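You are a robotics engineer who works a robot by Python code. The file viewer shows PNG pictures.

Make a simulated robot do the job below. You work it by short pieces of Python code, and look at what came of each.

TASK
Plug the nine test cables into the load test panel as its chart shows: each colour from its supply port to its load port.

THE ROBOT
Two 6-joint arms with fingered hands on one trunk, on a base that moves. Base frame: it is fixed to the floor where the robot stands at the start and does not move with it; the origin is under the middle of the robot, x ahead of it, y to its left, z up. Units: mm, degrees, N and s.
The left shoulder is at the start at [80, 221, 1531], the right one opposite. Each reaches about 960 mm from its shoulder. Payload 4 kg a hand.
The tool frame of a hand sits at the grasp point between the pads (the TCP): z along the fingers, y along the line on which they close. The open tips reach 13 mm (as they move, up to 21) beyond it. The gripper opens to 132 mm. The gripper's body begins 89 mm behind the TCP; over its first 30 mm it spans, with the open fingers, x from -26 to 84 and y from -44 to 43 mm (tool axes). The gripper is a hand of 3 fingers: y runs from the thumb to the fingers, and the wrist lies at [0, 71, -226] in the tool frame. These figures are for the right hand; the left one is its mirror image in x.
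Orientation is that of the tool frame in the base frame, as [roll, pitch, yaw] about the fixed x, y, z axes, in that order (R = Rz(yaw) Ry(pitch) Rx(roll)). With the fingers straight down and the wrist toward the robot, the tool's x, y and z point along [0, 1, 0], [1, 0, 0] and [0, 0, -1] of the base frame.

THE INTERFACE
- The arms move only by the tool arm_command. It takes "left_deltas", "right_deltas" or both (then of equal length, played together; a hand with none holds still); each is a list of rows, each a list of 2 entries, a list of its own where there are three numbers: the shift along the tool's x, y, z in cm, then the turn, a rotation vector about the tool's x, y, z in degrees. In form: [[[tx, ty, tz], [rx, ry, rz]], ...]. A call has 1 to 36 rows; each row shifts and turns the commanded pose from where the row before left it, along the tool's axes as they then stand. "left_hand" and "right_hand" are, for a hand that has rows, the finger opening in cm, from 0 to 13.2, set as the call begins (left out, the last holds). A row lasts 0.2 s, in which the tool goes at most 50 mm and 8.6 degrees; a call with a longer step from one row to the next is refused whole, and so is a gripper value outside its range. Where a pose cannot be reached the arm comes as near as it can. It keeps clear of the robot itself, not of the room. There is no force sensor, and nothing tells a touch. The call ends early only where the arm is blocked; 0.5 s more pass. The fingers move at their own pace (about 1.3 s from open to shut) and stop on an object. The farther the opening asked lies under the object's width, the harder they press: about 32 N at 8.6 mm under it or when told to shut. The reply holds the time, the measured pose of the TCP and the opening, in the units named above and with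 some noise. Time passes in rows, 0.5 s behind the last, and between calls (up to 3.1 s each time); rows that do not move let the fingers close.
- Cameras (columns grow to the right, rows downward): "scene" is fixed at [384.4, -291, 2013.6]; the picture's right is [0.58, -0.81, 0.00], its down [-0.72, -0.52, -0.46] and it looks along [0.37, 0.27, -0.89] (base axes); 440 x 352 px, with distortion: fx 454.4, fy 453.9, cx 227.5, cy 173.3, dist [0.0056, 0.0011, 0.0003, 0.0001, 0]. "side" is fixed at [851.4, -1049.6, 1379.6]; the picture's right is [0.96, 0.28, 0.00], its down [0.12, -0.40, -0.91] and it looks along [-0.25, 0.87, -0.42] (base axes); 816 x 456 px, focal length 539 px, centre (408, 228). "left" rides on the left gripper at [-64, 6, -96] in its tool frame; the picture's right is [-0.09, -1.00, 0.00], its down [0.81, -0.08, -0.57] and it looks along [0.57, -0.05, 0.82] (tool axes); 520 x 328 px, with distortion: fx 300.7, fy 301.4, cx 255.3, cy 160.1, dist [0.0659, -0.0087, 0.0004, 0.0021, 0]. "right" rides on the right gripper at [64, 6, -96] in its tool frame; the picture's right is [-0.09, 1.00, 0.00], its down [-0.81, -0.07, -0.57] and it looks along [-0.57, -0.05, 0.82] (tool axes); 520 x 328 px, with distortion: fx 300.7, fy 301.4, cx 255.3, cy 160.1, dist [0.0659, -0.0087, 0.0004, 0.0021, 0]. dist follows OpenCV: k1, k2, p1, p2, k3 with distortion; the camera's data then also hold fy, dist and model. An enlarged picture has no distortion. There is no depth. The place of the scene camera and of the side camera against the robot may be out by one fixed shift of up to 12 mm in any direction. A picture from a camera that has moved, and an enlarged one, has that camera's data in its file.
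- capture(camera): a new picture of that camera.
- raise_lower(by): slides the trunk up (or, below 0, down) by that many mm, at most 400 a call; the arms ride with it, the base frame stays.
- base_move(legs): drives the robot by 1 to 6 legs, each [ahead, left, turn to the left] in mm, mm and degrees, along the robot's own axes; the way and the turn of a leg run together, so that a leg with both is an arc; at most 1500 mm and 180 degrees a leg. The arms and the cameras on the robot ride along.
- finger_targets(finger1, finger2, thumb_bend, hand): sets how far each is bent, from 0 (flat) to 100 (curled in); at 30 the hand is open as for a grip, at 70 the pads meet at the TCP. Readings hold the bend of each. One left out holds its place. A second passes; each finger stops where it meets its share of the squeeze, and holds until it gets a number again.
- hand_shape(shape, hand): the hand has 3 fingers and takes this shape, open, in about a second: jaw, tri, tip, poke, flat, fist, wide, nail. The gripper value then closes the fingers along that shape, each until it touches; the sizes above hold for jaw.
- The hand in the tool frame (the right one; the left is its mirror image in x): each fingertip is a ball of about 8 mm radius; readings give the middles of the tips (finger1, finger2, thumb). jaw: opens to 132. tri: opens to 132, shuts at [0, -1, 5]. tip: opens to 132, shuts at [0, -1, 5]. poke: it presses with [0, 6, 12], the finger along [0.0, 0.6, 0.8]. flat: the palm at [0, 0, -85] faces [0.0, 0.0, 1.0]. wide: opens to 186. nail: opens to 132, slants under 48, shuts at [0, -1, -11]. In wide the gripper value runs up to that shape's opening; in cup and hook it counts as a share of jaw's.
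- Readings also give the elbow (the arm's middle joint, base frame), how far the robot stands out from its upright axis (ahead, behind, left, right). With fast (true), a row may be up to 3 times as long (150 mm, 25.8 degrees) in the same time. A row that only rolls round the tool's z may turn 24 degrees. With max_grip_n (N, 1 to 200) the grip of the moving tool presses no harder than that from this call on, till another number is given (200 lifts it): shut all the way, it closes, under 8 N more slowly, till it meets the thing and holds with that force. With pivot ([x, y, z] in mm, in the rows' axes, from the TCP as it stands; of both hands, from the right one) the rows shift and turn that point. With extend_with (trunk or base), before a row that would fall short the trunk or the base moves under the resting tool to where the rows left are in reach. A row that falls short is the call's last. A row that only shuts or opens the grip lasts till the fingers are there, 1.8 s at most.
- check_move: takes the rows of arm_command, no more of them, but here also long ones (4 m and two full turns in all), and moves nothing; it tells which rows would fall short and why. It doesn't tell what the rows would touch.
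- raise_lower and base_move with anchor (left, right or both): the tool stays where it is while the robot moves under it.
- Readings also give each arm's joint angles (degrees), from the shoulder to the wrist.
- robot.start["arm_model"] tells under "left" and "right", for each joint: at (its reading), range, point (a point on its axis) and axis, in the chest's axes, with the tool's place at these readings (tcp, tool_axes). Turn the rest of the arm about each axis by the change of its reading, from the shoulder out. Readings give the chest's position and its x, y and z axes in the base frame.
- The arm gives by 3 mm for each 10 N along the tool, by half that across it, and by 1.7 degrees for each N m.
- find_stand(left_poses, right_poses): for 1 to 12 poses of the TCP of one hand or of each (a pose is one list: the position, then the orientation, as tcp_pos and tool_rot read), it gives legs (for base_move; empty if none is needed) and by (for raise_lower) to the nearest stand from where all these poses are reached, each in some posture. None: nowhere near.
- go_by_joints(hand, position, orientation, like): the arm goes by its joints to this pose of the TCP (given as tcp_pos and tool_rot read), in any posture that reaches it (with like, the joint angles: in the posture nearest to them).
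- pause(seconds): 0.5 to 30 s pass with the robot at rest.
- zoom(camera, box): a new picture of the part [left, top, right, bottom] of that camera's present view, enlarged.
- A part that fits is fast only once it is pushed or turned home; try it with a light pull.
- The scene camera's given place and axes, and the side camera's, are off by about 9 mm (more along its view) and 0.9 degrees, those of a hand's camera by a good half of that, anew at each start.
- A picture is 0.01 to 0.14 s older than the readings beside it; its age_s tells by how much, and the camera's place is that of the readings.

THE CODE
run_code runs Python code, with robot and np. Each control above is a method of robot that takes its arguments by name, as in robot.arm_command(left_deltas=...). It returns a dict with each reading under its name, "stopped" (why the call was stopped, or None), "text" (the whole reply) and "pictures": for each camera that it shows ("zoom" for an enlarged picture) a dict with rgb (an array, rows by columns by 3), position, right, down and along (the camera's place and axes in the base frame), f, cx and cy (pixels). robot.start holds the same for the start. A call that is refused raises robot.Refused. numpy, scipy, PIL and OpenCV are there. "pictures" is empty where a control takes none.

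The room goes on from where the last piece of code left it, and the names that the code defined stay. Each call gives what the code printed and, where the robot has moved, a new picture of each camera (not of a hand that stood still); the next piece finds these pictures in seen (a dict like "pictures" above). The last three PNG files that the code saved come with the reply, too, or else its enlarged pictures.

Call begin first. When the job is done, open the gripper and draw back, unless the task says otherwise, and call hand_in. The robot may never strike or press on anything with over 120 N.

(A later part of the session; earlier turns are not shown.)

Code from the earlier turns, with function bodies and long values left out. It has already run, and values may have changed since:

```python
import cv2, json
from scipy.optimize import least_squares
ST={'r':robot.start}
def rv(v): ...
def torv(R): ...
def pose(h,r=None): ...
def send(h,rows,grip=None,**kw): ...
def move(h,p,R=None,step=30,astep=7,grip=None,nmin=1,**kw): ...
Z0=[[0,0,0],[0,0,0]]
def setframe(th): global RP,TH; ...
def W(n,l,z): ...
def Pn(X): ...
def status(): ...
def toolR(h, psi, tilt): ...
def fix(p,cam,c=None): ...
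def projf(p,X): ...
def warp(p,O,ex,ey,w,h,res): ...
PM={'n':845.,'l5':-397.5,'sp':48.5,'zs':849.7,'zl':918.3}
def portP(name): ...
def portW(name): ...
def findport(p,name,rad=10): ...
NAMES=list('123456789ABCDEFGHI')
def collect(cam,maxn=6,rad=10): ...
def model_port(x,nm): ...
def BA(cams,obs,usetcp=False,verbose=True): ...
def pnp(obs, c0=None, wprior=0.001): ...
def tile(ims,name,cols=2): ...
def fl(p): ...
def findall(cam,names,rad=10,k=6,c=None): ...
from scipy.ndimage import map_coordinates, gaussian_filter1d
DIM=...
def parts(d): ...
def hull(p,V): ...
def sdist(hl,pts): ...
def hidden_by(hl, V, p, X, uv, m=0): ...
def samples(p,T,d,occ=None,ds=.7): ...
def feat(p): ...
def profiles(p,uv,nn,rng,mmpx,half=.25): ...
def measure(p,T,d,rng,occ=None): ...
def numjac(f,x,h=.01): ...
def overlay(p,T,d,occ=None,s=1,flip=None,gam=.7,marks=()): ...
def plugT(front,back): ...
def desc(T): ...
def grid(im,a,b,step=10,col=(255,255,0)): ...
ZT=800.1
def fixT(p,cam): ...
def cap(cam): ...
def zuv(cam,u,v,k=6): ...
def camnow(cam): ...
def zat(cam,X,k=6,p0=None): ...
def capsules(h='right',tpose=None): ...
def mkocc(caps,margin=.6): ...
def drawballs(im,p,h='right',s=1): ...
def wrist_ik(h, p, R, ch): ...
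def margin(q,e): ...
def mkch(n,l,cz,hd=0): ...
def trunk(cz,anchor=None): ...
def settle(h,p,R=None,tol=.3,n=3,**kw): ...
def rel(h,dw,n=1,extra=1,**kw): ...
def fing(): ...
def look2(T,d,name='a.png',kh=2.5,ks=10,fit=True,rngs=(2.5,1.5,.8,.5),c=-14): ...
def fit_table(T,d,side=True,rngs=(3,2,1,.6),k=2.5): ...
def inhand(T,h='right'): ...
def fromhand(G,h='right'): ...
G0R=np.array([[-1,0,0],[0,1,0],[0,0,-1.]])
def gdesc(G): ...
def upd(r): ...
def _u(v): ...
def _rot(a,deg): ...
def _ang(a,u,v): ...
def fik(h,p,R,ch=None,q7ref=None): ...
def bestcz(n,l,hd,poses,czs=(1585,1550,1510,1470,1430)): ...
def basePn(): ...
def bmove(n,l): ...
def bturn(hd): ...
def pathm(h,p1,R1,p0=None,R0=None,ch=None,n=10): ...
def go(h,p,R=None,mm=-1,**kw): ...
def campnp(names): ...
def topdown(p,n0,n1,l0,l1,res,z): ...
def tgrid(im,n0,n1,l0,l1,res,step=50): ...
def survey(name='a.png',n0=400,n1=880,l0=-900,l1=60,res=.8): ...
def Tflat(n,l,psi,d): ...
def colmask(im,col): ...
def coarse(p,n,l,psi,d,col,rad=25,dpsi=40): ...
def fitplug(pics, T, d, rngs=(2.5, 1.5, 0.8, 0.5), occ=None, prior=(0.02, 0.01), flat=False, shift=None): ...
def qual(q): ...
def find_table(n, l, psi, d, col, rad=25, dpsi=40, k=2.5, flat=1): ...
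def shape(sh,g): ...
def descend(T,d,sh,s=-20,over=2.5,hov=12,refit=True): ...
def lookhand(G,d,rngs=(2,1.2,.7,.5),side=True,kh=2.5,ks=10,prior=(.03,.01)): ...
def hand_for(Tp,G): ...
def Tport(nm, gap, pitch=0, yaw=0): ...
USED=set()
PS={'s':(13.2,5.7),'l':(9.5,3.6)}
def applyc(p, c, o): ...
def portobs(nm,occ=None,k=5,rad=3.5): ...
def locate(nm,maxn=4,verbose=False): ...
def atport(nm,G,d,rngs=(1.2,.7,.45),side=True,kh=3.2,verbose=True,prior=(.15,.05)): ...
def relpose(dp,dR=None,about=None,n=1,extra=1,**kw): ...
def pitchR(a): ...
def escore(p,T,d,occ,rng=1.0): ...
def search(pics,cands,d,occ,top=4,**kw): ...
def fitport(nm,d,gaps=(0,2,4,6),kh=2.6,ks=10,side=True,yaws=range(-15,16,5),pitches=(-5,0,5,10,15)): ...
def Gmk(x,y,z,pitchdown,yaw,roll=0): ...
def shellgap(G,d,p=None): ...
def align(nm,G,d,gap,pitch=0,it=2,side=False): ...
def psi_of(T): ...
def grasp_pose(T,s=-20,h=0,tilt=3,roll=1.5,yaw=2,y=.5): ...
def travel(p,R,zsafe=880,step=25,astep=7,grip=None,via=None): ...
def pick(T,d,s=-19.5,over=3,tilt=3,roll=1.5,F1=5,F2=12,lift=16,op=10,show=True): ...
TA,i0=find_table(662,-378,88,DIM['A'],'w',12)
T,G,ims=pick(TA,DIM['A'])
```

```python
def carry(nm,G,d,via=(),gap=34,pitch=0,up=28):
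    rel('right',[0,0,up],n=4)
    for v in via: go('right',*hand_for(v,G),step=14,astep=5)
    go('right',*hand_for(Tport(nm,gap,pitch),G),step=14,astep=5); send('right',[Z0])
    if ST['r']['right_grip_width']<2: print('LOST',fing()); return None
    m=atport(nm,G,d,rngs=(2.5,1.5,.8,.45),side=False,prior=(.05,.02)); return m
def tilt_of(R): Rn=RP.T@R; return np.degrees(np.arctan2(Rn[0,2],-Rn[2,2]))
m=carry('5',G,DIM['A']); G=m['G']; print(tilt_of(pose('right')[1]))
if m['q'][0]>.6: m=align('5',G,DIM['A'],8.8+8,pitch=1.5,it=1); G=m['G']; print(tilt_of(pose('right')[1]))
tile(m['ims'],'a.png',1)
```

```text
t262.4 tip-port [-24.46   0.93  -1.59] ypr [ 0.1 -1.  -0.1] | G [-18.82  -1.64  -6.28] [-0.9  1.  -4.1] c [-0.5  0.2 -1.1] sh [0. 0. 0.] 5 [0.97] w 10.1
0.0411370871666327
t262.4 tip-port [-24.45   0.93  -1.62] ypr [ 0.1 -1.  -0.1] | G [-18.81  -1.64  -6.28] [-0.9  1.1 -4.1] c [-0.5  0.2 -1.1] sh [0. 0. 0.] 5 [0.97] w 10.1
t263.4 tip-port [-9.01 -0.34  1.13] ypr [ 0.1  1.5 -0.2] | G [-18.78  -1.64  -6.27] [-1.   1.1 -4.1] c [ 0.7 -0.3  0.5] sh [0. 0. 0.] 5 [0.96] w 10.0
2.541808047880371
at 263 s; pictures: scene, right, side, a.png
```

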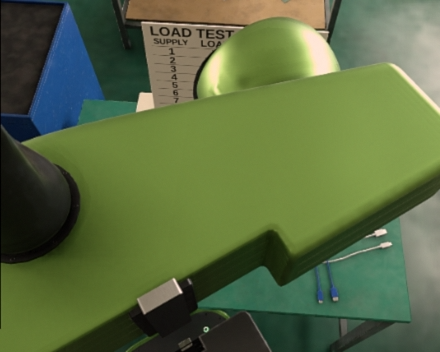

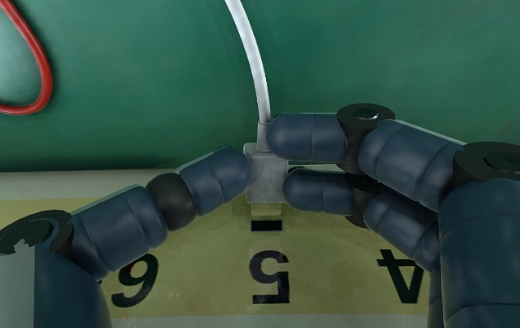

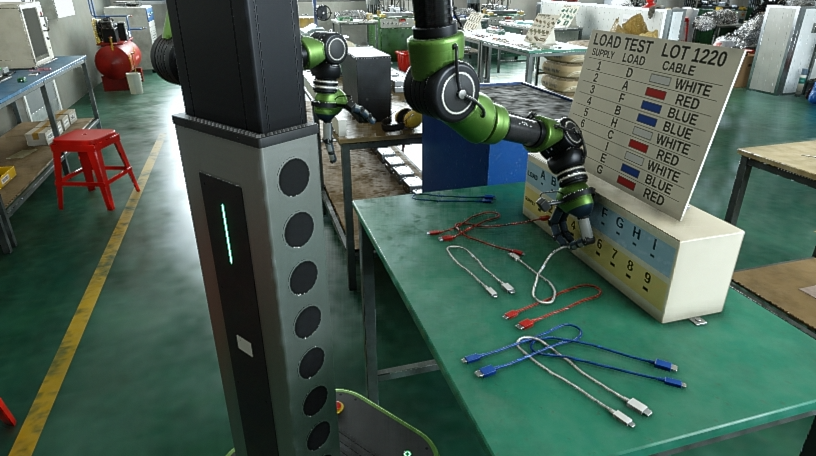

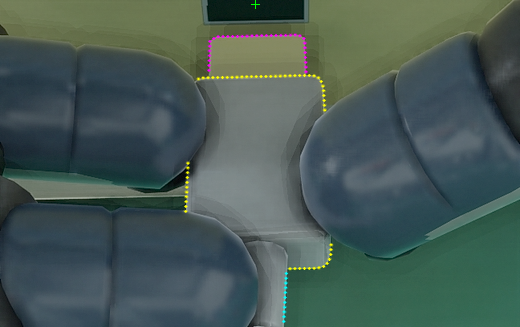

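```python
def findrim(p,name,rad=2.5):
    O=portW(name); ex=-RP[:,1]; ey=np.array([0,0,-1.]); res=.04; pw,ph=PS['s' if name.isdigit() else 'l']
    im,a,b=warp(p,O+[0,0,ph/2],ex,ey,pw+2*rad+2,2*rad+4,res); bad=(im[...,0]>200)&(im[...,1]<60)&(im[...,2]>200); g=np.log(im.astype(float).mean(2)+10)
    if bad.mean()>.2: return None
    pr=g[:,abs(a)<pw/2-rad].mean(1); dg=-gaussian_filter1d(pr,2,order=1)*5; dg[abs(b)>rad]=0
    pk=[k for k in range(1,len(dg)-1) if dg[k]>=dg[k-1] and dg[k]>dg[k+1] and dg[k]>.22]; best=None
    for k in pk:
        px=g[k+3:k+11].mean(0); dx=gaussian_filter1d(px,2,order=1)*5; nw=int(round(pw/res)); sc=[(-dx[i]+dx[i+nw-7:i+nw+8].max(),i) for i in range(8,len(a)-nw-9)]
        s,i=max(sc); j=i+nw-7+np.argmax(dx[i+nw-7:i+nw+8])
        if min(-dx[i],dx[j])>.15 and (best is None or s+dg[k]>best[0]): best=(s+dg[k],k,i,j)
    if best is None: return None
    s,k,i,j=best
    def sub(v,k): return k+np.clip(.5*(v[k-1]-v[k+1])/(v[k-1]-2*v[k]+v[k+1]+1e-12),-1,1)
    px=g[k+3:k+11].mean(0); dx=gaussian_filter1d(px,2,order=1)*5
    x0,x1,y0=a[0]+res*sub(-dx,i),a[0]+res*sub(dx,j),b[0]+res*sub(dg,k)
    return {'dl':-(x0+x1)/2,'dz':-y0,'w':x1-x0,'s':s}
def portobs(nm,k=5,rad=3.5,rim=False):
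    p=zat('right',portW(nm),k); pw,ph=PS['s' if nm.isdigit() else 'l']; d=findport(p,nm,rad); zo=0
    if d and (abs(d['w']/pw-1)>.035 or abs(d['h']-ph)>.3): d=None
    if not d and rim: d=findrim(p,nm); zo=ph/2
    if not d: return None
    O=portW(nm)+RP[:,1]*d['dl']+np.array([0,0,d['dz']+zo]); pts=[projf(p,O+RP[:,1]*s*d['w']/2) for s in(-1,1)]
    return nm,p,projf(p,O),pts,zo
def locate(nm,maxn=4,verbose=False):
    p0=camnow('right'); occ=mkocc(capsules(),-2.5); obs=[]; tp,tR=pose('right')
    for n_ in sorted(NAMES,key=lambda a:np.linalg.norm(portP(a)-portP(nm)))[:9]:
        if n_ in USED: continue
        X=portW(n_); pw,ph=PS['s' if n_.isdigit() else 'l']; C=np.array([X+RP[:,1]*a*(pw/2)+[0,0,b*(ph/2)] for a in(-1,1) for b in(-1,1)]); uv=projf(p0,C)
        if (uv<3).any() or (uv[:,0]>516).any() or (uv[:,1]>324).any() or (n_!=nm and occ(p0,C).any()): continue
        o=portobs(n_,rim=(n_==nm))
        if o: obs.append(o)
        if len(obs)>=maxn: break
    def f(c):
        o=[]
        for n_,p,uv,pts,zo in obs:
            q=applyc(p,c,tp); X=portW(n_)+[0,0,zo]; mm=((X-q['position'])@q['along'])/q['f']; o+=list((projf(q,X)-uv)*mm/.04)
            pw=PS['s' if n_.isdigit() else 'l'][0]; o.append((np.linalg.norm(projf(q,X+RP[:,1]*pw/2)-projf(q,X-RP[:,1]*pw/2))-np.linalg.norm(pts[0]-pts[1]))*mm/(.15 if zo else .07))
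        return np.r_[o,c[:3]/.6,c[3:]/.15]
    s=least_squares(f,np.zeros(6),loss='soft_l1',f_scale=2)
    return s.x,[o[0]+("'" if o[4] else '') for o in obs]
class Ins:
    # keeps the sum of commanded shifts, to average the arm's scatter and to know the overdrive
    def __init__(s,nm,d,G): s.nm,s.d,s.G=nm,d,G; s.acc=np.zeros(3); s.off=[]; s.ims=[]
    def look(s,free=True,**kw):
        m=atport(s.nm,s.G,s.d,side=False,verbose=False,**kw); s.m=m
        if m['q'][0]<.65:
            m2=atport(s.nm,s.G,s.d,side=False,verbose=False,rngs=(3.5,2,1,.5),prior=(.05,.02))
            if m2['q'][0]>m['q'][0]: m=s.m=m2
        s.G=m['G']
        if free: s.off.append(m['tip']-s.acc)
        s.cmd=s.acc+np.mean(s.off,0); s.ims.append(m['ims'][0]); s.sg=shellgap(s.G,s.d)
        print('cmd',s.cmd.round(1),'tip',m['tip'].round(1),'ypr',m['ang'].round(1),'shell',s.sg,'G',s.G[0].round(1),torv(G0R.T@s.G[1]).round(1),m['q'],m['used'],'w',ST['r']['right_grip_width']); return m
    def mv(s,dp,n=1): relpose(W(*dp),n=n); s.acc=s.acc+dp; s.cmd=s.acc+np.mean(s.off,0)
    def to(s,dn,dl=0,dz=0,n=1): s.mv(np.array([dn,dl,dz])-s.cmd,n)
_atport=atport
def atport(nm,G,d,rngs=(1.2,.7,.45),side=True,kh=3.2,verbose=True,prior=(.15,.05)):
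    c,used=locate(nm); tp,tR=pose('right'); Rr=rv(c[3:]); tp2,tR2=tp+c[:3],Rr@tR
    T=(tp2+tR2@G[0],tR2@G[1]); pics=[applyc(zat('right',fromhand(G)[0]+T[1]@[-11,0,0],kh),c,tp)]
    if side: pics.append(zat('side',T[0]+T[1]@[-20,0,0],10))
    occ=mkocc(capsules(tpose=(tp2,tR2)))
    def occ2(p,X): return occ(p,X)|((Pn(X)[:,0]>PM['n']-1)&(((X-T[0])@T[1])[:,0]>.2))
    T,sh,q=fitplug(pics,T,d,rngs,occ=occ2,shift=(.12 if len(used)>1 else .4) if side else None,prior=prior); Th=(T[0]-sh,T[1]); G=(tR2.T@(Th[0]-tp2),tR2.T@T[1])
    Tm=(T[0]-sh*.5,T[1]); tip=Pn(Tm[0]+T[1]@[d['T'],0,0])-portP(nm); R=RP.T@T[1]
    ang=np.degrees([np.arctan2(R[1,0],R[0,0]),np.arcsin(R[2,0]),np.arctan2(R[2,1],R[2,2])])
    ims=[overlay(pics[0],Th,d,occ2,marks=[portW(nm)])]+([overlay(pics[1],T,d,occ2)[64:392,148:668]] if side else [])
    if verbose: print('t%.1f'%ST['r']['time'],'tip-port',tip,'ypr',ang.round(1),'| G',G[0],torv(G0R.T@G[1]).round(1),''.join(used),qual(q),'w',ST['r']['right_grip_width'])
    return dict(T=Tm,G=G,tip=tip,ang=ang,ims=ims,q=qual(q),hand=(tp2,tR2),c=c,used=''.join(used))
I=Ins('5',DIM['A'],G); I.look()
for dn in (-7,-5,-3,-1): I.to(dn); I.look()
for dn in (1.5,3.5,5.5,7.5): 
    I.to(dn); m=I.look(False)
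    if m['q'][0]<.65: break
tile(I.ims[-4:],'a.png')
```

```text
cmd [-9.  -0.3  1.1] tip [-9.  -0.3  1.1] ypr [ 0.1  1.5 -0.1] shell (10.78, 1.05) G [-18.8  -1.6  -6.3] [-1.   1.1 -4.1] [0.96] 5 w 10.0
cmd [-7.3  0.1  0.1] tip [-7.6  0.1  0.2] ypr [ 0.1  1.5 -0.1] shell (10.46, 1.02) G [-18.8  -1.6  -6.3] [-0.9  1.1 -4.1] [0.96] 5 w 10.0
cmd [-5.3 -0.1  0.2] tip [-5.8 -0.2  0.5] ypr [ 0.   1.8 -0.3] shell (7.9, 1.04) G [-18.9  -1.6  -6.2] [-1.2  0.8 -4.1] [0.96] 5' w 10.0
cmd [-3.1  0.1  0.1] tip [-3.5  0.6  0.2] ypr [ 0.1  1.8 -0.2] shell (7.94, 1.83) G [-18.9  -1.6  -6.2] [-1.   0.8 -4.1] [0.96] 5' w 10.0
cmd [-1.2 -0.  -0. ] tip [-2.1 -0.  -0. ] ypr [ 0.1  1.6 -0.2] shell (7.98, 1.74) G [-18.8  -1.6  -6.2] [-1.   0.9 -4.1] [0.96] 5' w 10.0
cmd [1.5 0.  0. ] tip [ 1.5  0.2 -1.1] ypr [ 0.   1.9 -0.2] shell (7.7, 1.27) G [-18.8  -1.7  -6.2] [-1.1  0.7 -4.2] [0.97] 5' w 10.0
cmd [3.5 0.  0. ] tip [ 0.9 -0.1  0.6] ypr [ 0.1  2.1 -0.3] shell (7.22, 1.26) G [-18.6  -1.6  -6.3] [-1.2  0.5 -4.1] [0.94] 5' w 10.0
cmd [5.5 0.  0. ] tip [ 2.6 -0.2 -0.4] ypr [ 0.7  2.2 -0.4] shell (6.62, 1.31) G [-18.4  -1.3  -6.2] [-1.2  0.3 -3.5] [0.97] 5' w 9.8
cmd [7.5 0.  0. ] tip [ 2.8 -0.1 -0.3] ypr [ 0.5  2.2 -0.2] shell (6.38, 1.23) G [-18.2  -1.4  -6. ] [-1.   0.3 -3.7] [0.95] 5' w 9.8
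at 269 s; pictures: scene, right, side, a.png
```

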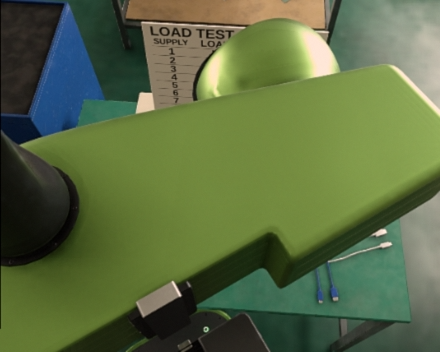

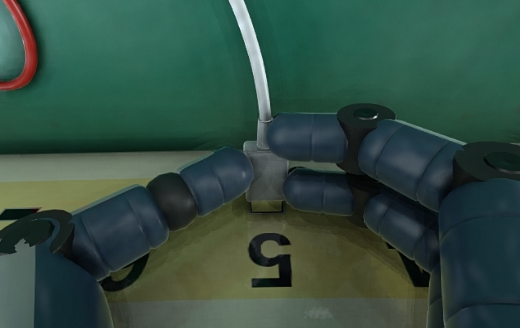

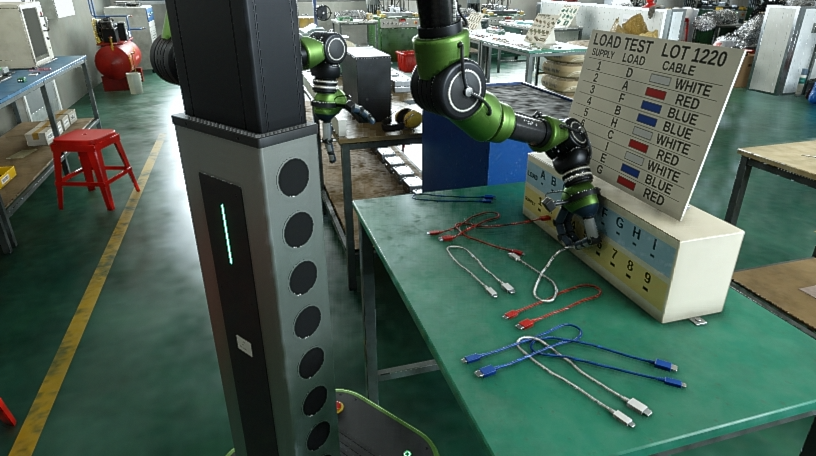

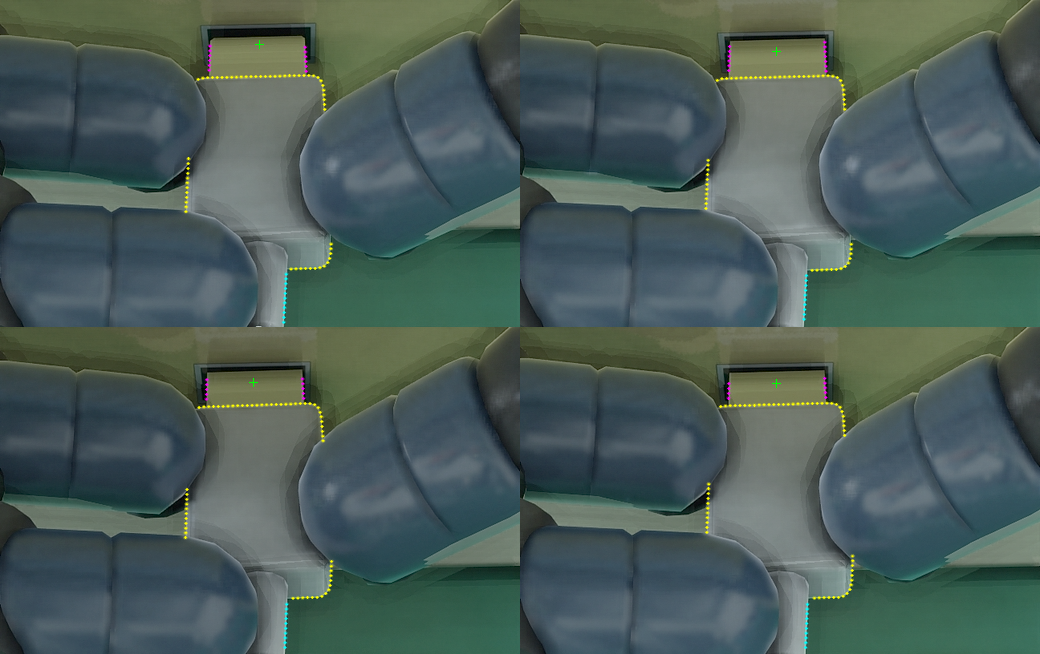

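```python
for dn in (9,10.5):
    if I.d['T']-I.sg[0]>2.9 or I.G[0][2]>-5.2: break
    I.to(dn); m=I.look(False)
dep=I.d['T']-I.sg[0]
def let_go(I,dep,op=8):
    I.to(dep+1.5); send('right',[Z0]*2,grip=I.d['W']+op+3,max_grip_n=200)
let_go(I,dep)
m=fitport('5',DIM['A'],gaps=(5,7),side=False,yaws=(-10,-5,0,5,10),pitches=(0,5,10)); print(shellgap(m['G'],DIM['A'])); tile(I.ims[-1:]+m['ims'],'a.png')
```

```text
cmd [9. 0. 0.] tip [ 3.8 -0.1 -0.3] ypr [ 0.5  4.3 -0. ] shell (5.46, 1.27) G [-18.1  -1.2  -6.3] [-0.9 -1.8 -3.6] [0.92] 5' w 9.8
t271.7 5 front-port [-5.03  0.51 -0.93] ypr [-4.5  4.   0.7] [1.0] 5'
(5.62, 0.49)
at 272 s; pictures: scene, right, side, a.png
```

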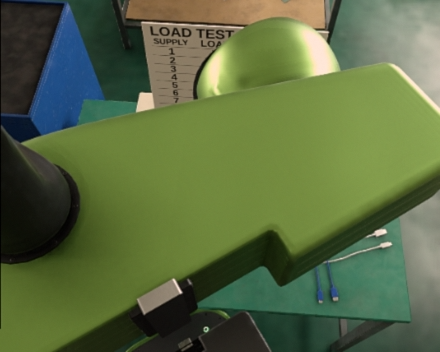

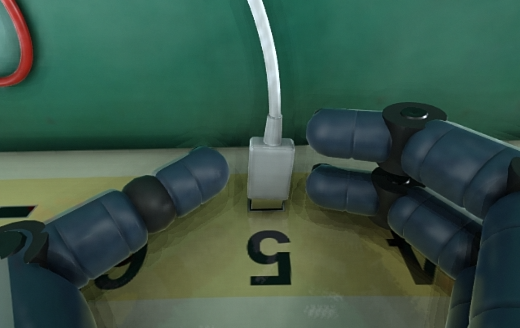

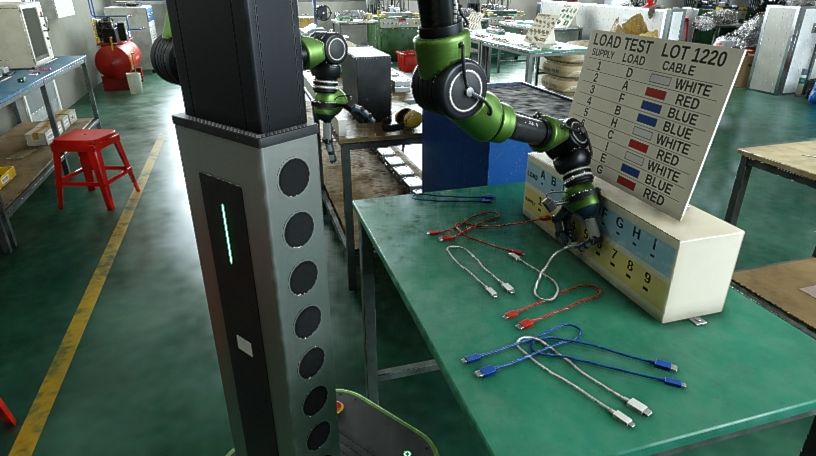

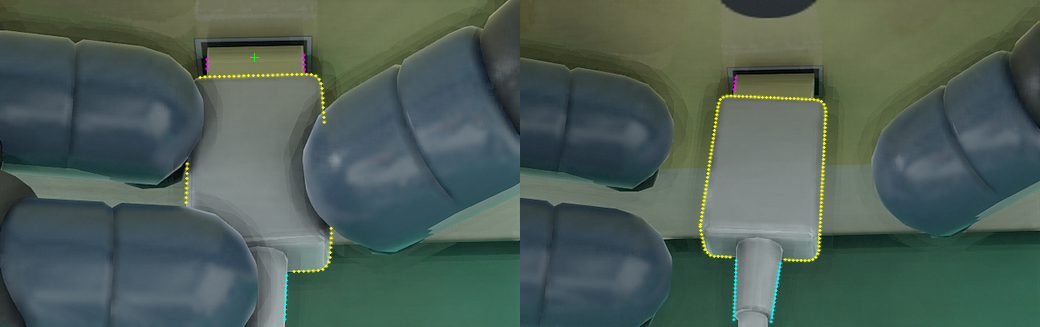

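```python
def regrip(nm,d,gap,Gd=None,F=14,rollc=3):
    Gd=Gd or Gmk(-21,-1.3,-8.0,7,-4.5,-3)
    c,_=locate(nm); p,R=hand_for(Tport(nm,gap),Gd); go('right',p-c[:3],R,step=4,astep=2); send('right',[Z0])
    c,_=locate(nm); e=p-(pose('right')[0]+c[:3]); print('regrip err',Pn(e))
    if np.linalg.norm(e)>.9: relpose(e*.7)
    send('right',[Z0],grip=0,max_grip_n=5); send('right',[Z0]*2,grip=0,max_grip_n=F)
    relpose(np.zeros(3),rv(RP@[rollc,0,0]),portW(nm)); print(fing())
    m=fitport(nm,d,gaps=(gap-1,gap+1),side=False,yaws=(-4,0,4),pitches=(-3,0,3,6)); print(gdesc(m['G'])); return m
def straighten(I,k=1.):
    m=I.m; R=m['T'][1]; w=torv(RP@R.T)*k
    relpose(np.zeros(3),rv(w),portW(I.nm)+W(1.5,0,0))
def seat(I,over=9.5,step=2):
    d=I.d; I.look(False) if I.off else I.look(True)
    while I.cmd[0]<d['T']+over-.1:
        if np.abs(I.m['ang']).max()>1.5: straighten(I,.8)
        I.mv(np.array([min(step,d['T']+over-I.cmd[0]),0,0])); m=I.look(False)
        if m['q'][0]<.6 or I.G[0][0]>-17.5: print('STOP slip/poor'); return False
    return True
m=regrip('5',DIM['A'],5.5)
I=Ins('5',DIM['A'],m['G']); ok=seat(I,over=8)
tile(m['ims']+I.ims[-3:],'a.png')
```

```text
regrip err [-0.24 -0.   -0.21]
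w 8.5 tips [[11.8, 11.0, -10.8], [-12.3, 15.2, -11.3], [-0.3, -11.7, -13.3]]
t275.6 5 front-port [-5.43  0.18 -0.52] ypr [-2.6  2.5 -0.4] [0.98] 5'
inhand [-20.97  -0.96  -6.71] rot(roll,pitch,yaw in plug axes) [-6.53  4.68 -6.4 ]
cmd [ 3.5 -0.2 -0.1] tip [ 3.5 -0.2 -0.1] ypr [-2.6  2.9 -0.8] shell (5.66, 0.76) G [-21.1  -0.9  -6.7] [-6.9  4.3 -6.4] [0.98] 5' w 8.5
cmd [ 5.5 -0.2 -0.1] tip [ 4.  -0.  -0.7] ypr [-1.2  1.3 -1.1] shell (5.66, 1.01) G [-21.   -1.2  -7.2] [-8.1  3.4 -7.2] [0.95] 5' w 8.6
cmd [ 7.5 -0.2 -0.1] tip [ 3.9 -0.1 -0.5] ypr [-1.2  0.3 -1.7] shell (5.5, 1.02) G [-20.6  -1.2  -6.7] [-8.6  4.4 -7.2] [0.96] 5' w 8.6
cmd [ 9.5 -0.2 -0.1] tip [ 4.   0.  -0.4] ypr [ 0.6  1.  -1.4] shell (5.34, 1.29) G [-20.5  -0.7  -6.9] [-9.7  3.6 -6.4] [1.0] 5' w 8.9
cmd [11.5 -0.2 -0.1] tip [ 3.6 -0.1  0.1] ypr [ 0.9  1.3 -1.2] shell (5.14, 1.29) G [-20.3  -0.5  -7.1] [-9.4  3.3 -6.1] [0.98] 5' w 8.9
cmd [13.5 -0.2 -0.1] tip [6.9 0.4 0.8] ypr [ 1.2  2.3 -1.1] shell (4.86, 1.22) G [-20.1  -0.3  -7.7] [-9.3  2.3 -5.7] [0.98]  w 9.0
cmd [15.5 -0.2 -0.1] tip [7.8 0.1 0.1] ypr [ 0.6  0.9 -1.3] shell (1.02, 0.96) G [-20.1  -0.1  -7.4] [-10.2   2.1  -5.3] [0.89] 5' w 9.2
cmd [16.8 -0.2 -0.1] tip [ 8.7  1.2 -1.5] ypr [ 0.6 -0.2 -2.3] shell (1.06, 1.61) G [-19.9  -0.2  -7. ] [-11.3   3.5  -5.3] [1.0] 5' w 9.2
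at 283 s; pictures: scene, right, side, a.png
```

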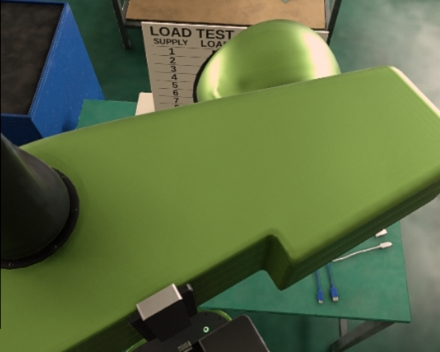

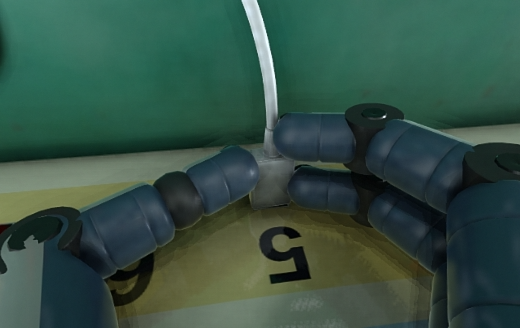

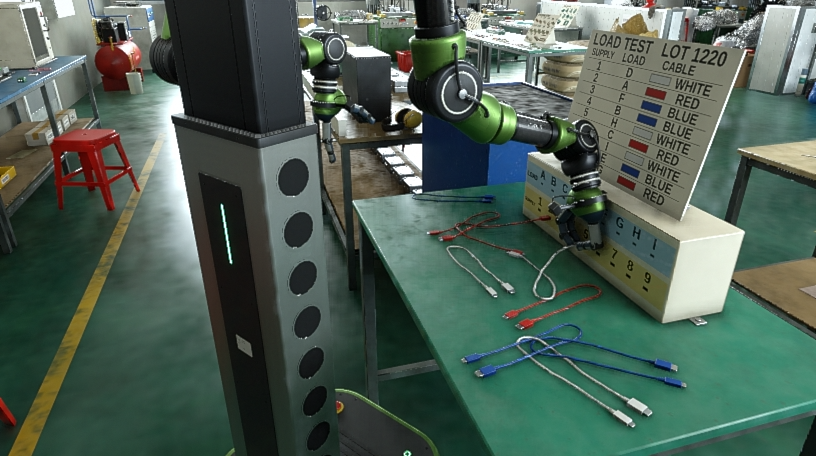

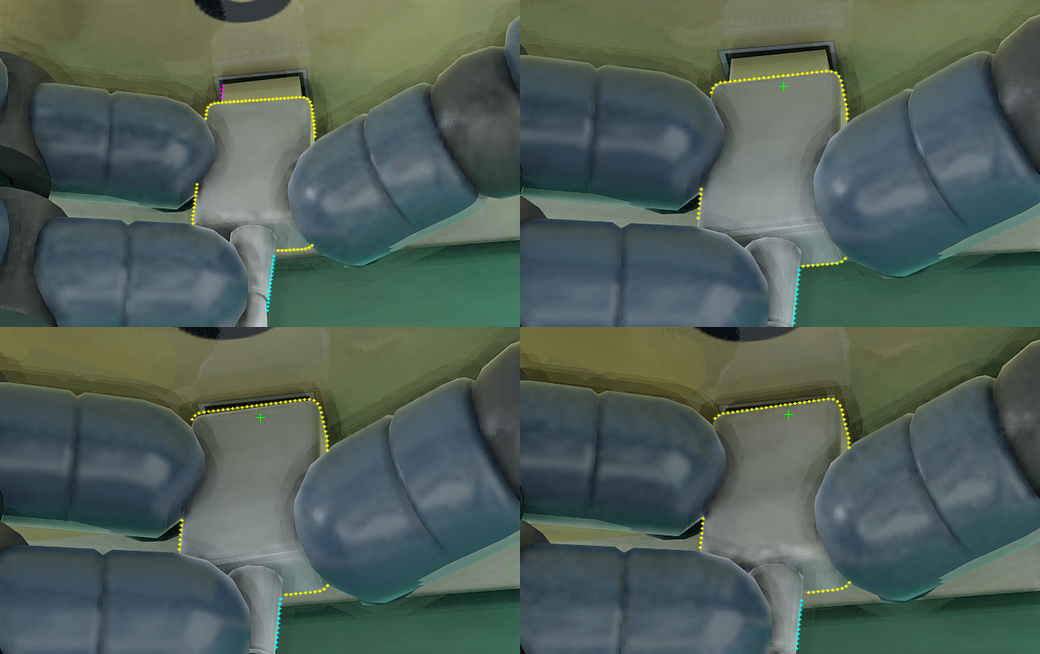

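```python
print(tilt_of(pose('right')[1]),Pn(pose('right')[0]))
relpose(np.zeros(3),pitchR(3),portW('5')+W(-14,0,0)); I.look(False)
I.mv(np.array([2,0,0])); I.look(False)
def release(I,d):
    I.mv(np.array([d['T']+.5-I.cmd[0],0,0]),n=3); send('right',[Z0]*2,grip=d['W']+11,max_grip_n=200); relpose(W(-14,0,14),n=3); relpose(W(-35,0,10),n=3); USED.add(I.nm)
def sidegap(nm,d,gam=.7):
    p=zat('side',portW(nm)+W(-12,0,0),16); occ=mkocc(capsules())
    T,_,q=search([p],[Tport(nm,g,pt) for g in (0,1.5,3) for pt in (0,2)],d,occ,top=2,prior=(np.array([.02,.02,.02]),.15))
    # slide along the side camera's ray onto the port's middle plane
    v=_u(T[0]-p['position']); X=T[0]+v*((portW(nm)-T[0])@RP[:,1])/(v@RP[:,1]); e=Pn(X)-portP(nm)
    print(nm,'side gap %.2f dz %.2f'%(-e[0],e[2]),desc(T)[-35:],qual(q)); return -e[0],overlay(p,T,d,occ,gam=gam)[64:392,148:668]
release(I,DIM['A'])
g5,i5=sidegap('5',DIM['A']); g2,i2=sidegap('2',DIM['A']); tile(I.ims[-2:]+[i5,i2],'a.png')
```

```text
2.7022225727745703 [ 816.98 -432.7   837.1 ]
cmd [16.8 -0.2 -0.1] tip [9.1 0.4 0.2] ypr [ 0.6  1.1 -2.9] shell (1.1, 0.95) G [-19.8  -0.3  -6.8] [-11.9   4.5  -5.3] [0.96]  w 9.2
cmd [18.8 -0.2 -0.1] tip [9.3 0.3 0.2] ypr [ 0.5  0.6 -2.7] shell (1.06, 1.03) G [-19.6  -0.3  -6.6] [-11.7   5.   -5.5] [0.96]  w 9.2
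5 side gap -0.16 dz -0.08 8] yaw 1.5 pitch(up+) 0.0 roll -2.0 [0.66]
2 side gap 14.10 dz 0.03 5] yaw 0.3 pitch(up+) 2.8 roll -0.0 [0.0]
at 288 s; pictures: scene, right, side, a.png
```

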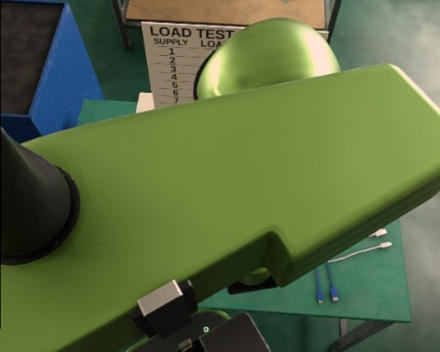

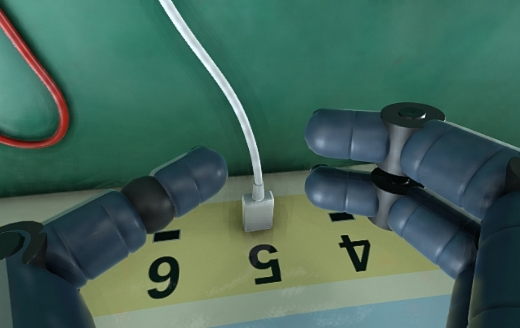

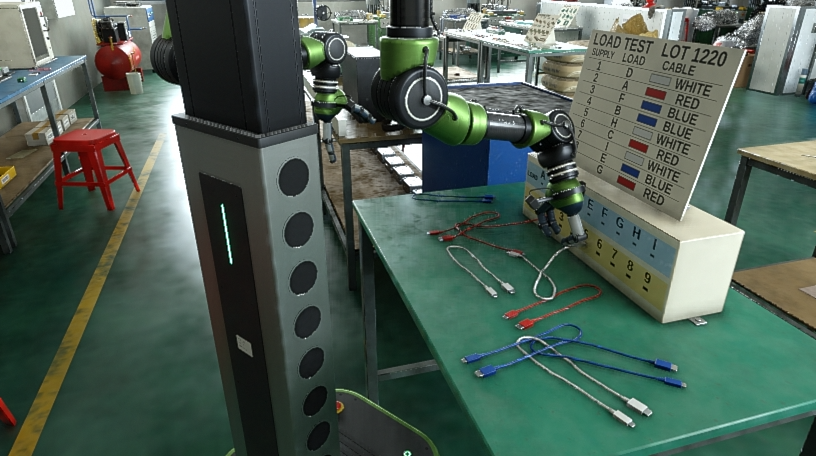

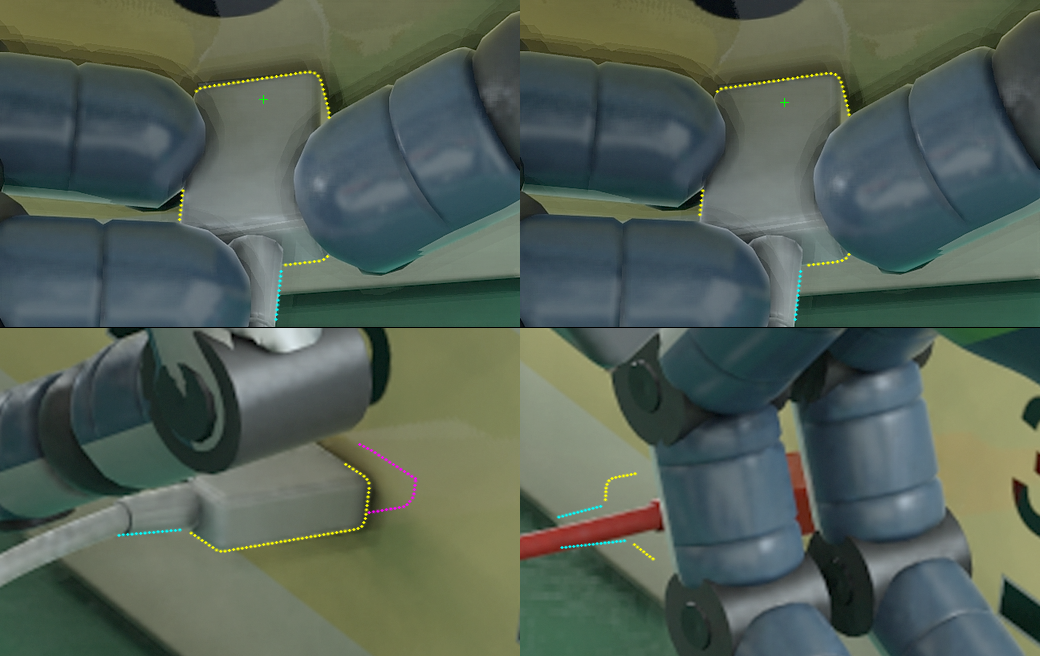

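```python
def sidegap(nm,d,gam=.7):
    p=zat('side',portW(nm)+W(-12,0,0),16); oc=mkocc(capsules())
    def occ(p,X): return oc(p,X)|(Pn(X)[:,0]>PM['n']+.8)
    d=dict(d,T=.2,tl=.1)
    T,_,q=search([p],[Tport(nm,g,pt) for g in (0,1.5,3) for pt in (0,2)],d,occ,top=2,prior=(.02,.15))
    v=_u(T[0]-p['position']); X=T[0]+v*((portW(nm)-T[0])@RP[:,1])/(v@RP[:,1]); e=Pn(X)-portP(nm)
    print(nm,'side gap %.2f dz %.2f'%(-e[0],e[2]),desc(T)[-35:],qual(q)); return -e[0],overlay(p,T,d,occ,gam=gam)[64:392,148:668]
go('right',W(740,-430,890),toolR('right',0,5),step=15); go('right',W(620,-330,900),toolR('right',10,5))
g5,i5=sidegap('5',DIM['A']); g2,i2=sidegap('2',DIM['A']); tile([i5,i2],'b.png'); survey('a.png')
```

```text
5 side gap -0.34 dz -0.20 7] yaw 0.2 pitch(up+) 0.4 roll -2.3 [1.0]
2 side gap -0.53 dz -0.17 7] yaw 0.3 pitch(up+) 1.6 roll -3.0 [0.98]
at 291 s; pictures: scene, right, side, b.png, a.png
```

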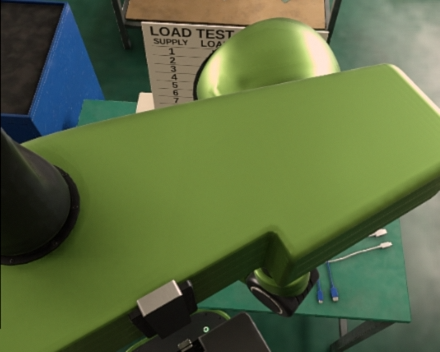

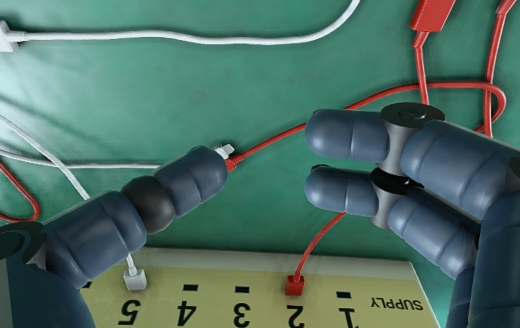

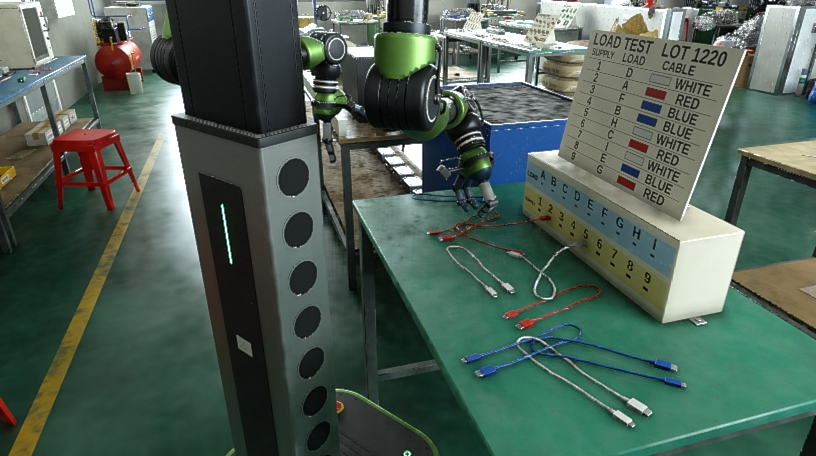

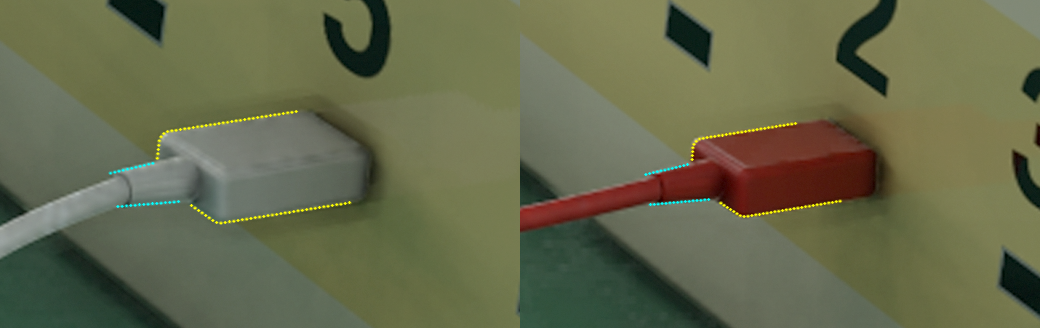

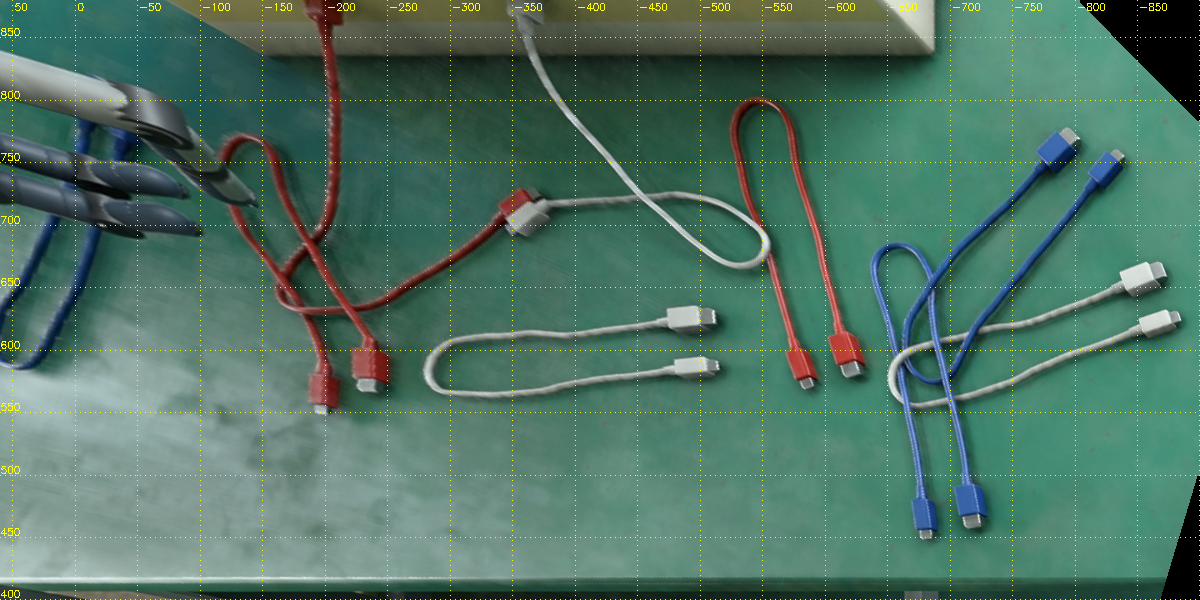

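```python
ims=[zat('side',W(660,-185,803),9)['rgb'],zat('side',W(600,-685,803),5.5)['rgb'],zat('side',W(710,-360,803),14)['rgb'],zat('side',W(690,-520,803),8)['rgb']]
tile([cv2.resize(i,(612,342),interpolation=cv2.INTER_AREA) for i in ims],'a.png')
```

```text
at 291 s; pictures: a.png
```

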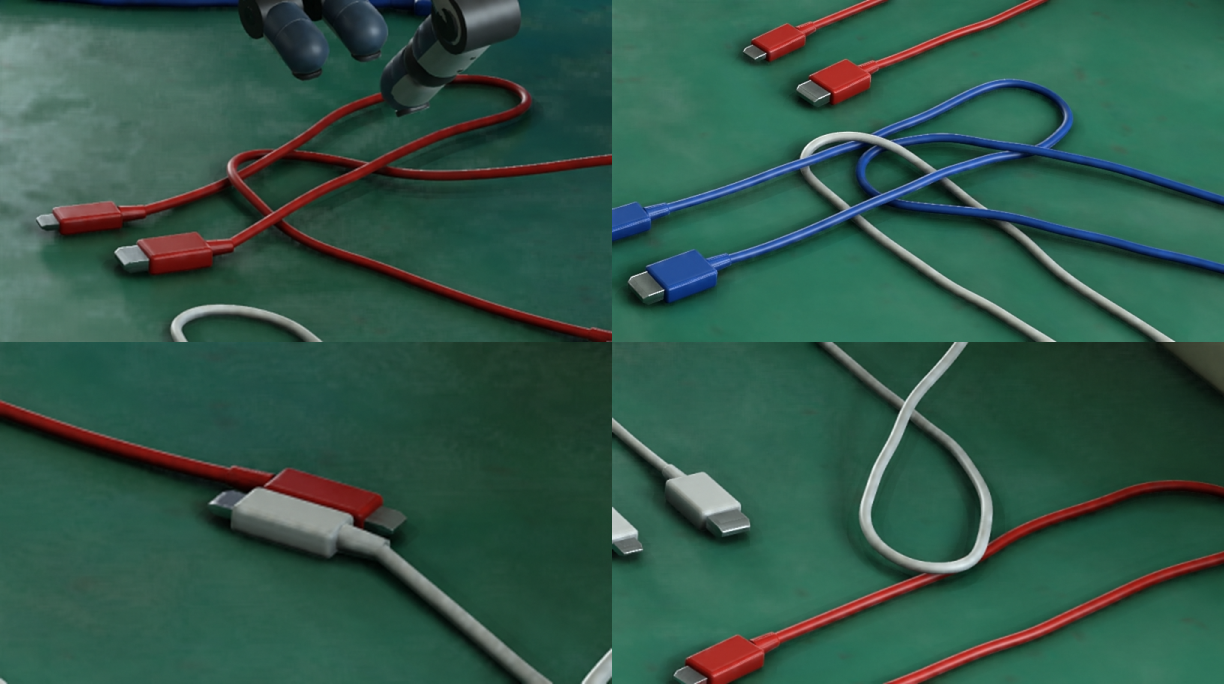

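```python
travel(W(622,-475,845),toolR('right',-85,0),via=[(W(620,-430,880),toolR('right',-30,0))],grip=30); status()
TA,i0=find_table(625,-493,-85,DIM['A'],'w',12)
T,G,ims=pick(TA,DIM['A'],s=-20.5); tile(ims,'a.png')
```

```text
left [408.2   16.17 999.5 ] [148.0, 0.0, 151.3] w 131.8 q [-4.9, -29.8, 0.0, 125.3, -0.1, -103.5, -0.2]
right [ 622.95 -475.84  846.4 ] [179.9, 0.0, 127.1] w 31.0 q [33.6, -15.4, 0.0, 88.7, -3.1, -113.0, -4.6]
base [388.3, -150.4, 66.4] chest [389.0, -150.3, 1578.2] t 296.0
coarse 0.94 pos [ 624.53 -505.47  804.12] yaw -84.4 pitch(up+) -0.1 roll -0.0 [0.92]
down [ 624.05 -484.22  797.6 ] inhand [-19.97  -1.85  -5.13] rot(roll,pitch,yaw in plug axes) [ 1.55  3.9  -1.8 ] [0.9]
w 11.5 tips [[11.3, 9.1, -12.3], [-12.2, 13.6, -11.5], [-0.2, -15.1, -12.5]]
t302.2 pos [ 624.25 -505.76  803.91] yaw -85.8 pitch(up+) -1.1 roll 0.2 | inhand [-20.39  -2.16  -5.79] rot(roll,pitch,yaw in plug axes) [ 1.75  4.17 -3.17] sh [0. 0. 0.] [0.79]
t303.3 pos [ 622.51 -503.88  817.62] yaw -87.0 pitch(up+) 4.4 roll -1.2 | inhand [-20.77  -2.43  -6.47] rot(roll,pitch,yaw in plug axes) [ 0.1  -1.28 -4.38] sh [0. 0. 0.] [0.85]
w 9.8 tips [[11.9, 9.2, -10.4], [-12.3, 11.8, -11.1], [-0.1, -14.3, -13.3]]
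t304.0 pos [ 623.61 -504.69  817.64] yaw -86.9 pitch(up+) 5.0 roll -3.5 | inhand [-21.35  -2.79  -5.7 ] rot(roll,pitch,yaw in plug axes) [-2.18 -1.8  -4.36] sh [ 1.3 -0.1  0.9] [0.84, 0.79]
HELD w 9.8 tips [[11.9, 9.2, -10.4], [-12.3, 11.8, -11.1], [-0.1, -14.3, -13.3]]
at 304 s; pictures: scene, right, side, a.png
```

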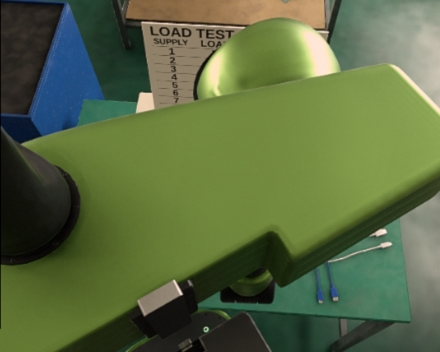

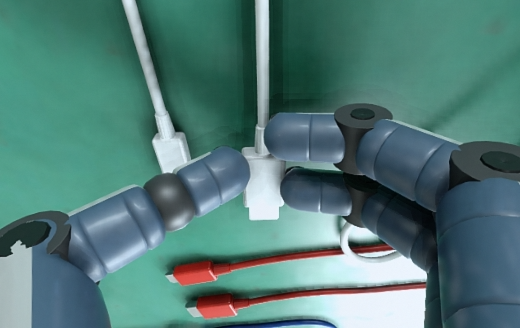

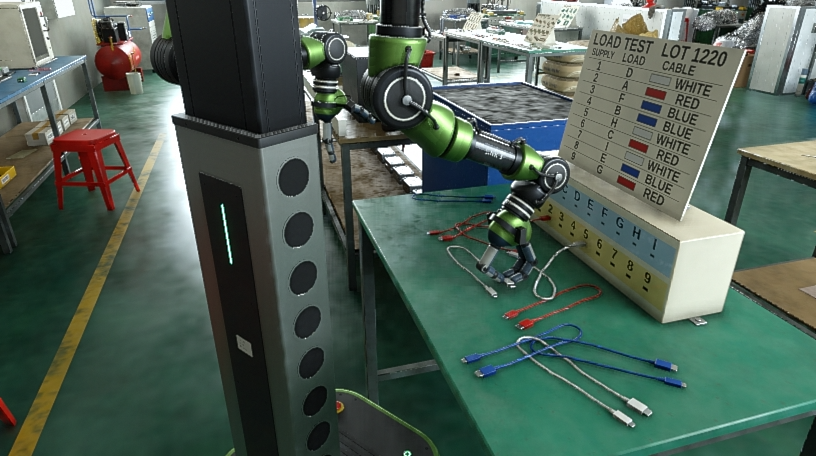

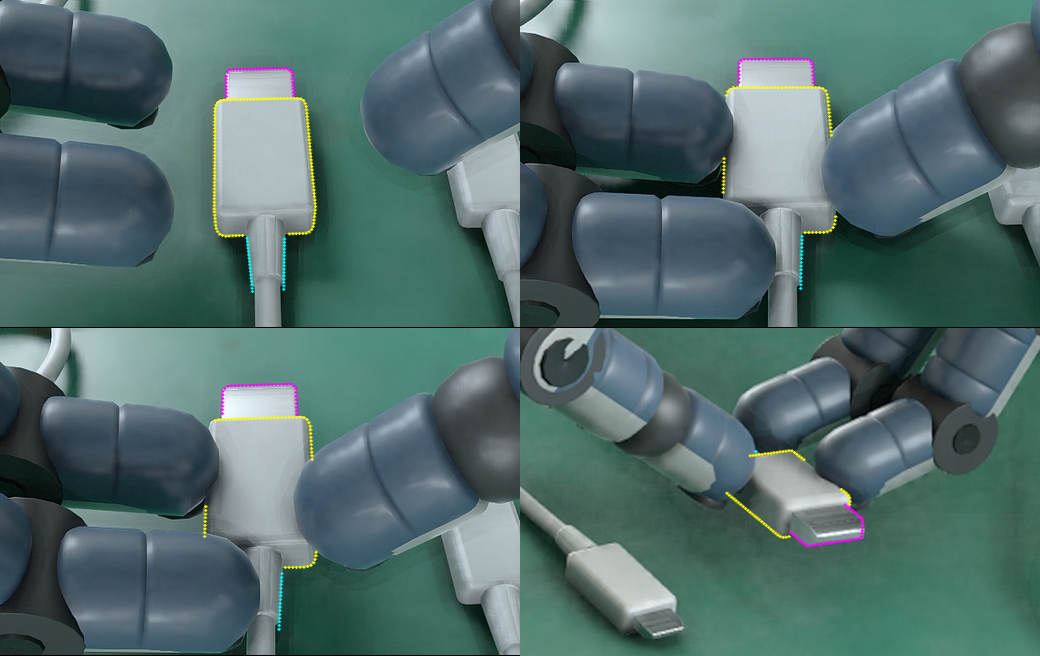

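```python
def Tp(n,l,z,psi,pitch=0): return W(n,l,z),RP@rv([0,0,psi])@rv([0,-pitch,0])
def need_tilt(nm,G,gap):
    tn=PM['n']-gap+G[0][0]
    return (tn-810)/1.9+.7 if nm.isdigit() else (tn-812.5)/.8+.7
def plug_pitch(nm,G,d,dep=3.6):
    ihp=torv(G0R.T@G[1])[1]   # nose-down in the hand
    return float(np.clip(need_tilt(nm,G,d['T']-dep)-ihp,0,5))
def stage1(nm,G,d,goal=2.9,maxcmd=10.5):
    pt=plug_pitch(nm,G,d); m=align(nm,G,d,d['T']+11,pitch=pt,it=1); G=m['G']
    if m['q'][0]<.65: print('POOR'); return None
    if np.abs(m['ang']-[0,pt,0]).max()>.7: relpose(np.zeros(3),Tport(nm,0,pt)[1]@m['T'][1].T,m['T'][0])
    I=Ins(nm,d,G); I.look()
    for dn in (-8,-5.5,-3): I.to(dn); I.look()
    g0=I.G; dn=-1; print('tilt %.1f'%tilt_of(pose('right')[1])); I.dep=0
    while dn<maxcmd:
        dn+=2.5 if dn<4 else 1.5; I.to(dn); m=I.look(False); I.dep=d['T']-I.sg[0]
        if m['q'][0]<.65 or I.G[0][0]-g0[0][0]>1.8 or I.G[0][2]-g0[0][2]>1.3: print('SLIP'); break
        if I.dep>=goal and I.sg[1]>.4: break
    print('depth %.1f'%I.dep); return I
m=carry('1',G,DIM['A'],via=[Tp(715,-470,858,-58),Tp(775,-370,868,-28),Tp(790,-255,868,0)],up=22); G=m['G']
if m['q'][0]>.65: I=stage1('1',G,DIM['A']); tile(I.ims[3:4]+I.ims[-1:],'a.png')
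```

```text
t313.0 tip-port [-26.42   0.92  -1.71] ypr [ 0.9 -1.9 -0.8] | G [-20.67  -2.74  -6.26] [-3.  -0.  -3.8] 1 [0.97] w 9.4
t313.0 tip-port [-26.42   0.91  -1.73] ypr [ 0.9 -1.9 -0.8] | G [-20.68  -2.75  -6.23] [-3.  -0.1 -3.8] 1 [0.99] w 9.4
t313.9 tip-port [-11.49  -0.54   0.13] ypr [ 0.   0.5 -0.2] | G [-20.61  -2.75  -6.27] [-3.1  0.1 -3.8] 1 [0.95] w 9.4
cmd [-11.5  -0.5   0.1] tip [-11.5  -0.5   0.1] ypr [ 0.   0.5 -0.1] shell (7.94, 0.74) G [-20.6  -2.8  -6.3] [-3.1  0.1 -3.8] [0.95] 1 w 9.4
cmd [-8.  -0.1 -0.3] tip [-8.  -0.1 -0.7] ypr [-0.   0.6 -0. ] shell (7.94, 0.86) G [-20.6  -2.8  -6.2] [-3.1  0.1 -3.8] [0.97] 1 w 9.4
cmd [-5.4  0.2 -0.1] tip [-5.2  0.7 -0.2] ypr [-0.1  0.9 -0.1] shell (7.94, 1.1) G [-20.7  -2.8  -6.1] [-3.3 -0.1 -3.8] [0.92] 1' w 9.4
cmd [-2.9  0.   0. ] tip [-2.7  0.2  0.1] ypr [-0.1  1.1 -0.1] shell (7.94, 1.88) G [-20.7  -2.8  -6.1] [-3.3 -0.3 -3.8] [0.94] 1' w 9.4
tilt 0.7
cmd [1.5 0.  0. ] tip [ 0.3 -0.1  0.1] ypr [-0.3  0.3 -2.9] shell (7.66, 1.27) G [-20.4  -2.9  -5.9] [-6.1  0.6 -4. ] [0.94] 1' w 9.3
cmd [4. 0. 0.] tip [ 0.5  0.1 -0.2] ypr [  1.8   2.6 -16.2] shell (7.82, 0.99) G [-19.8  -2.6  -5.8] [-19.3  -1.5  -2.2] [0.95] 1' w 8.7
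cmd [5.5 0.  0. ] tip [4.3 3.8 4.7] ypr [10.8 12.5 -9.6] shell (0.82, 0.31) G [-21.1   0.2  -8.8] [-11.7 -12.    6.5] [0.56] 1' w 6.7
SLIP
depth 8.0
at 318 s; pictures: scene, right, side, a.png
```

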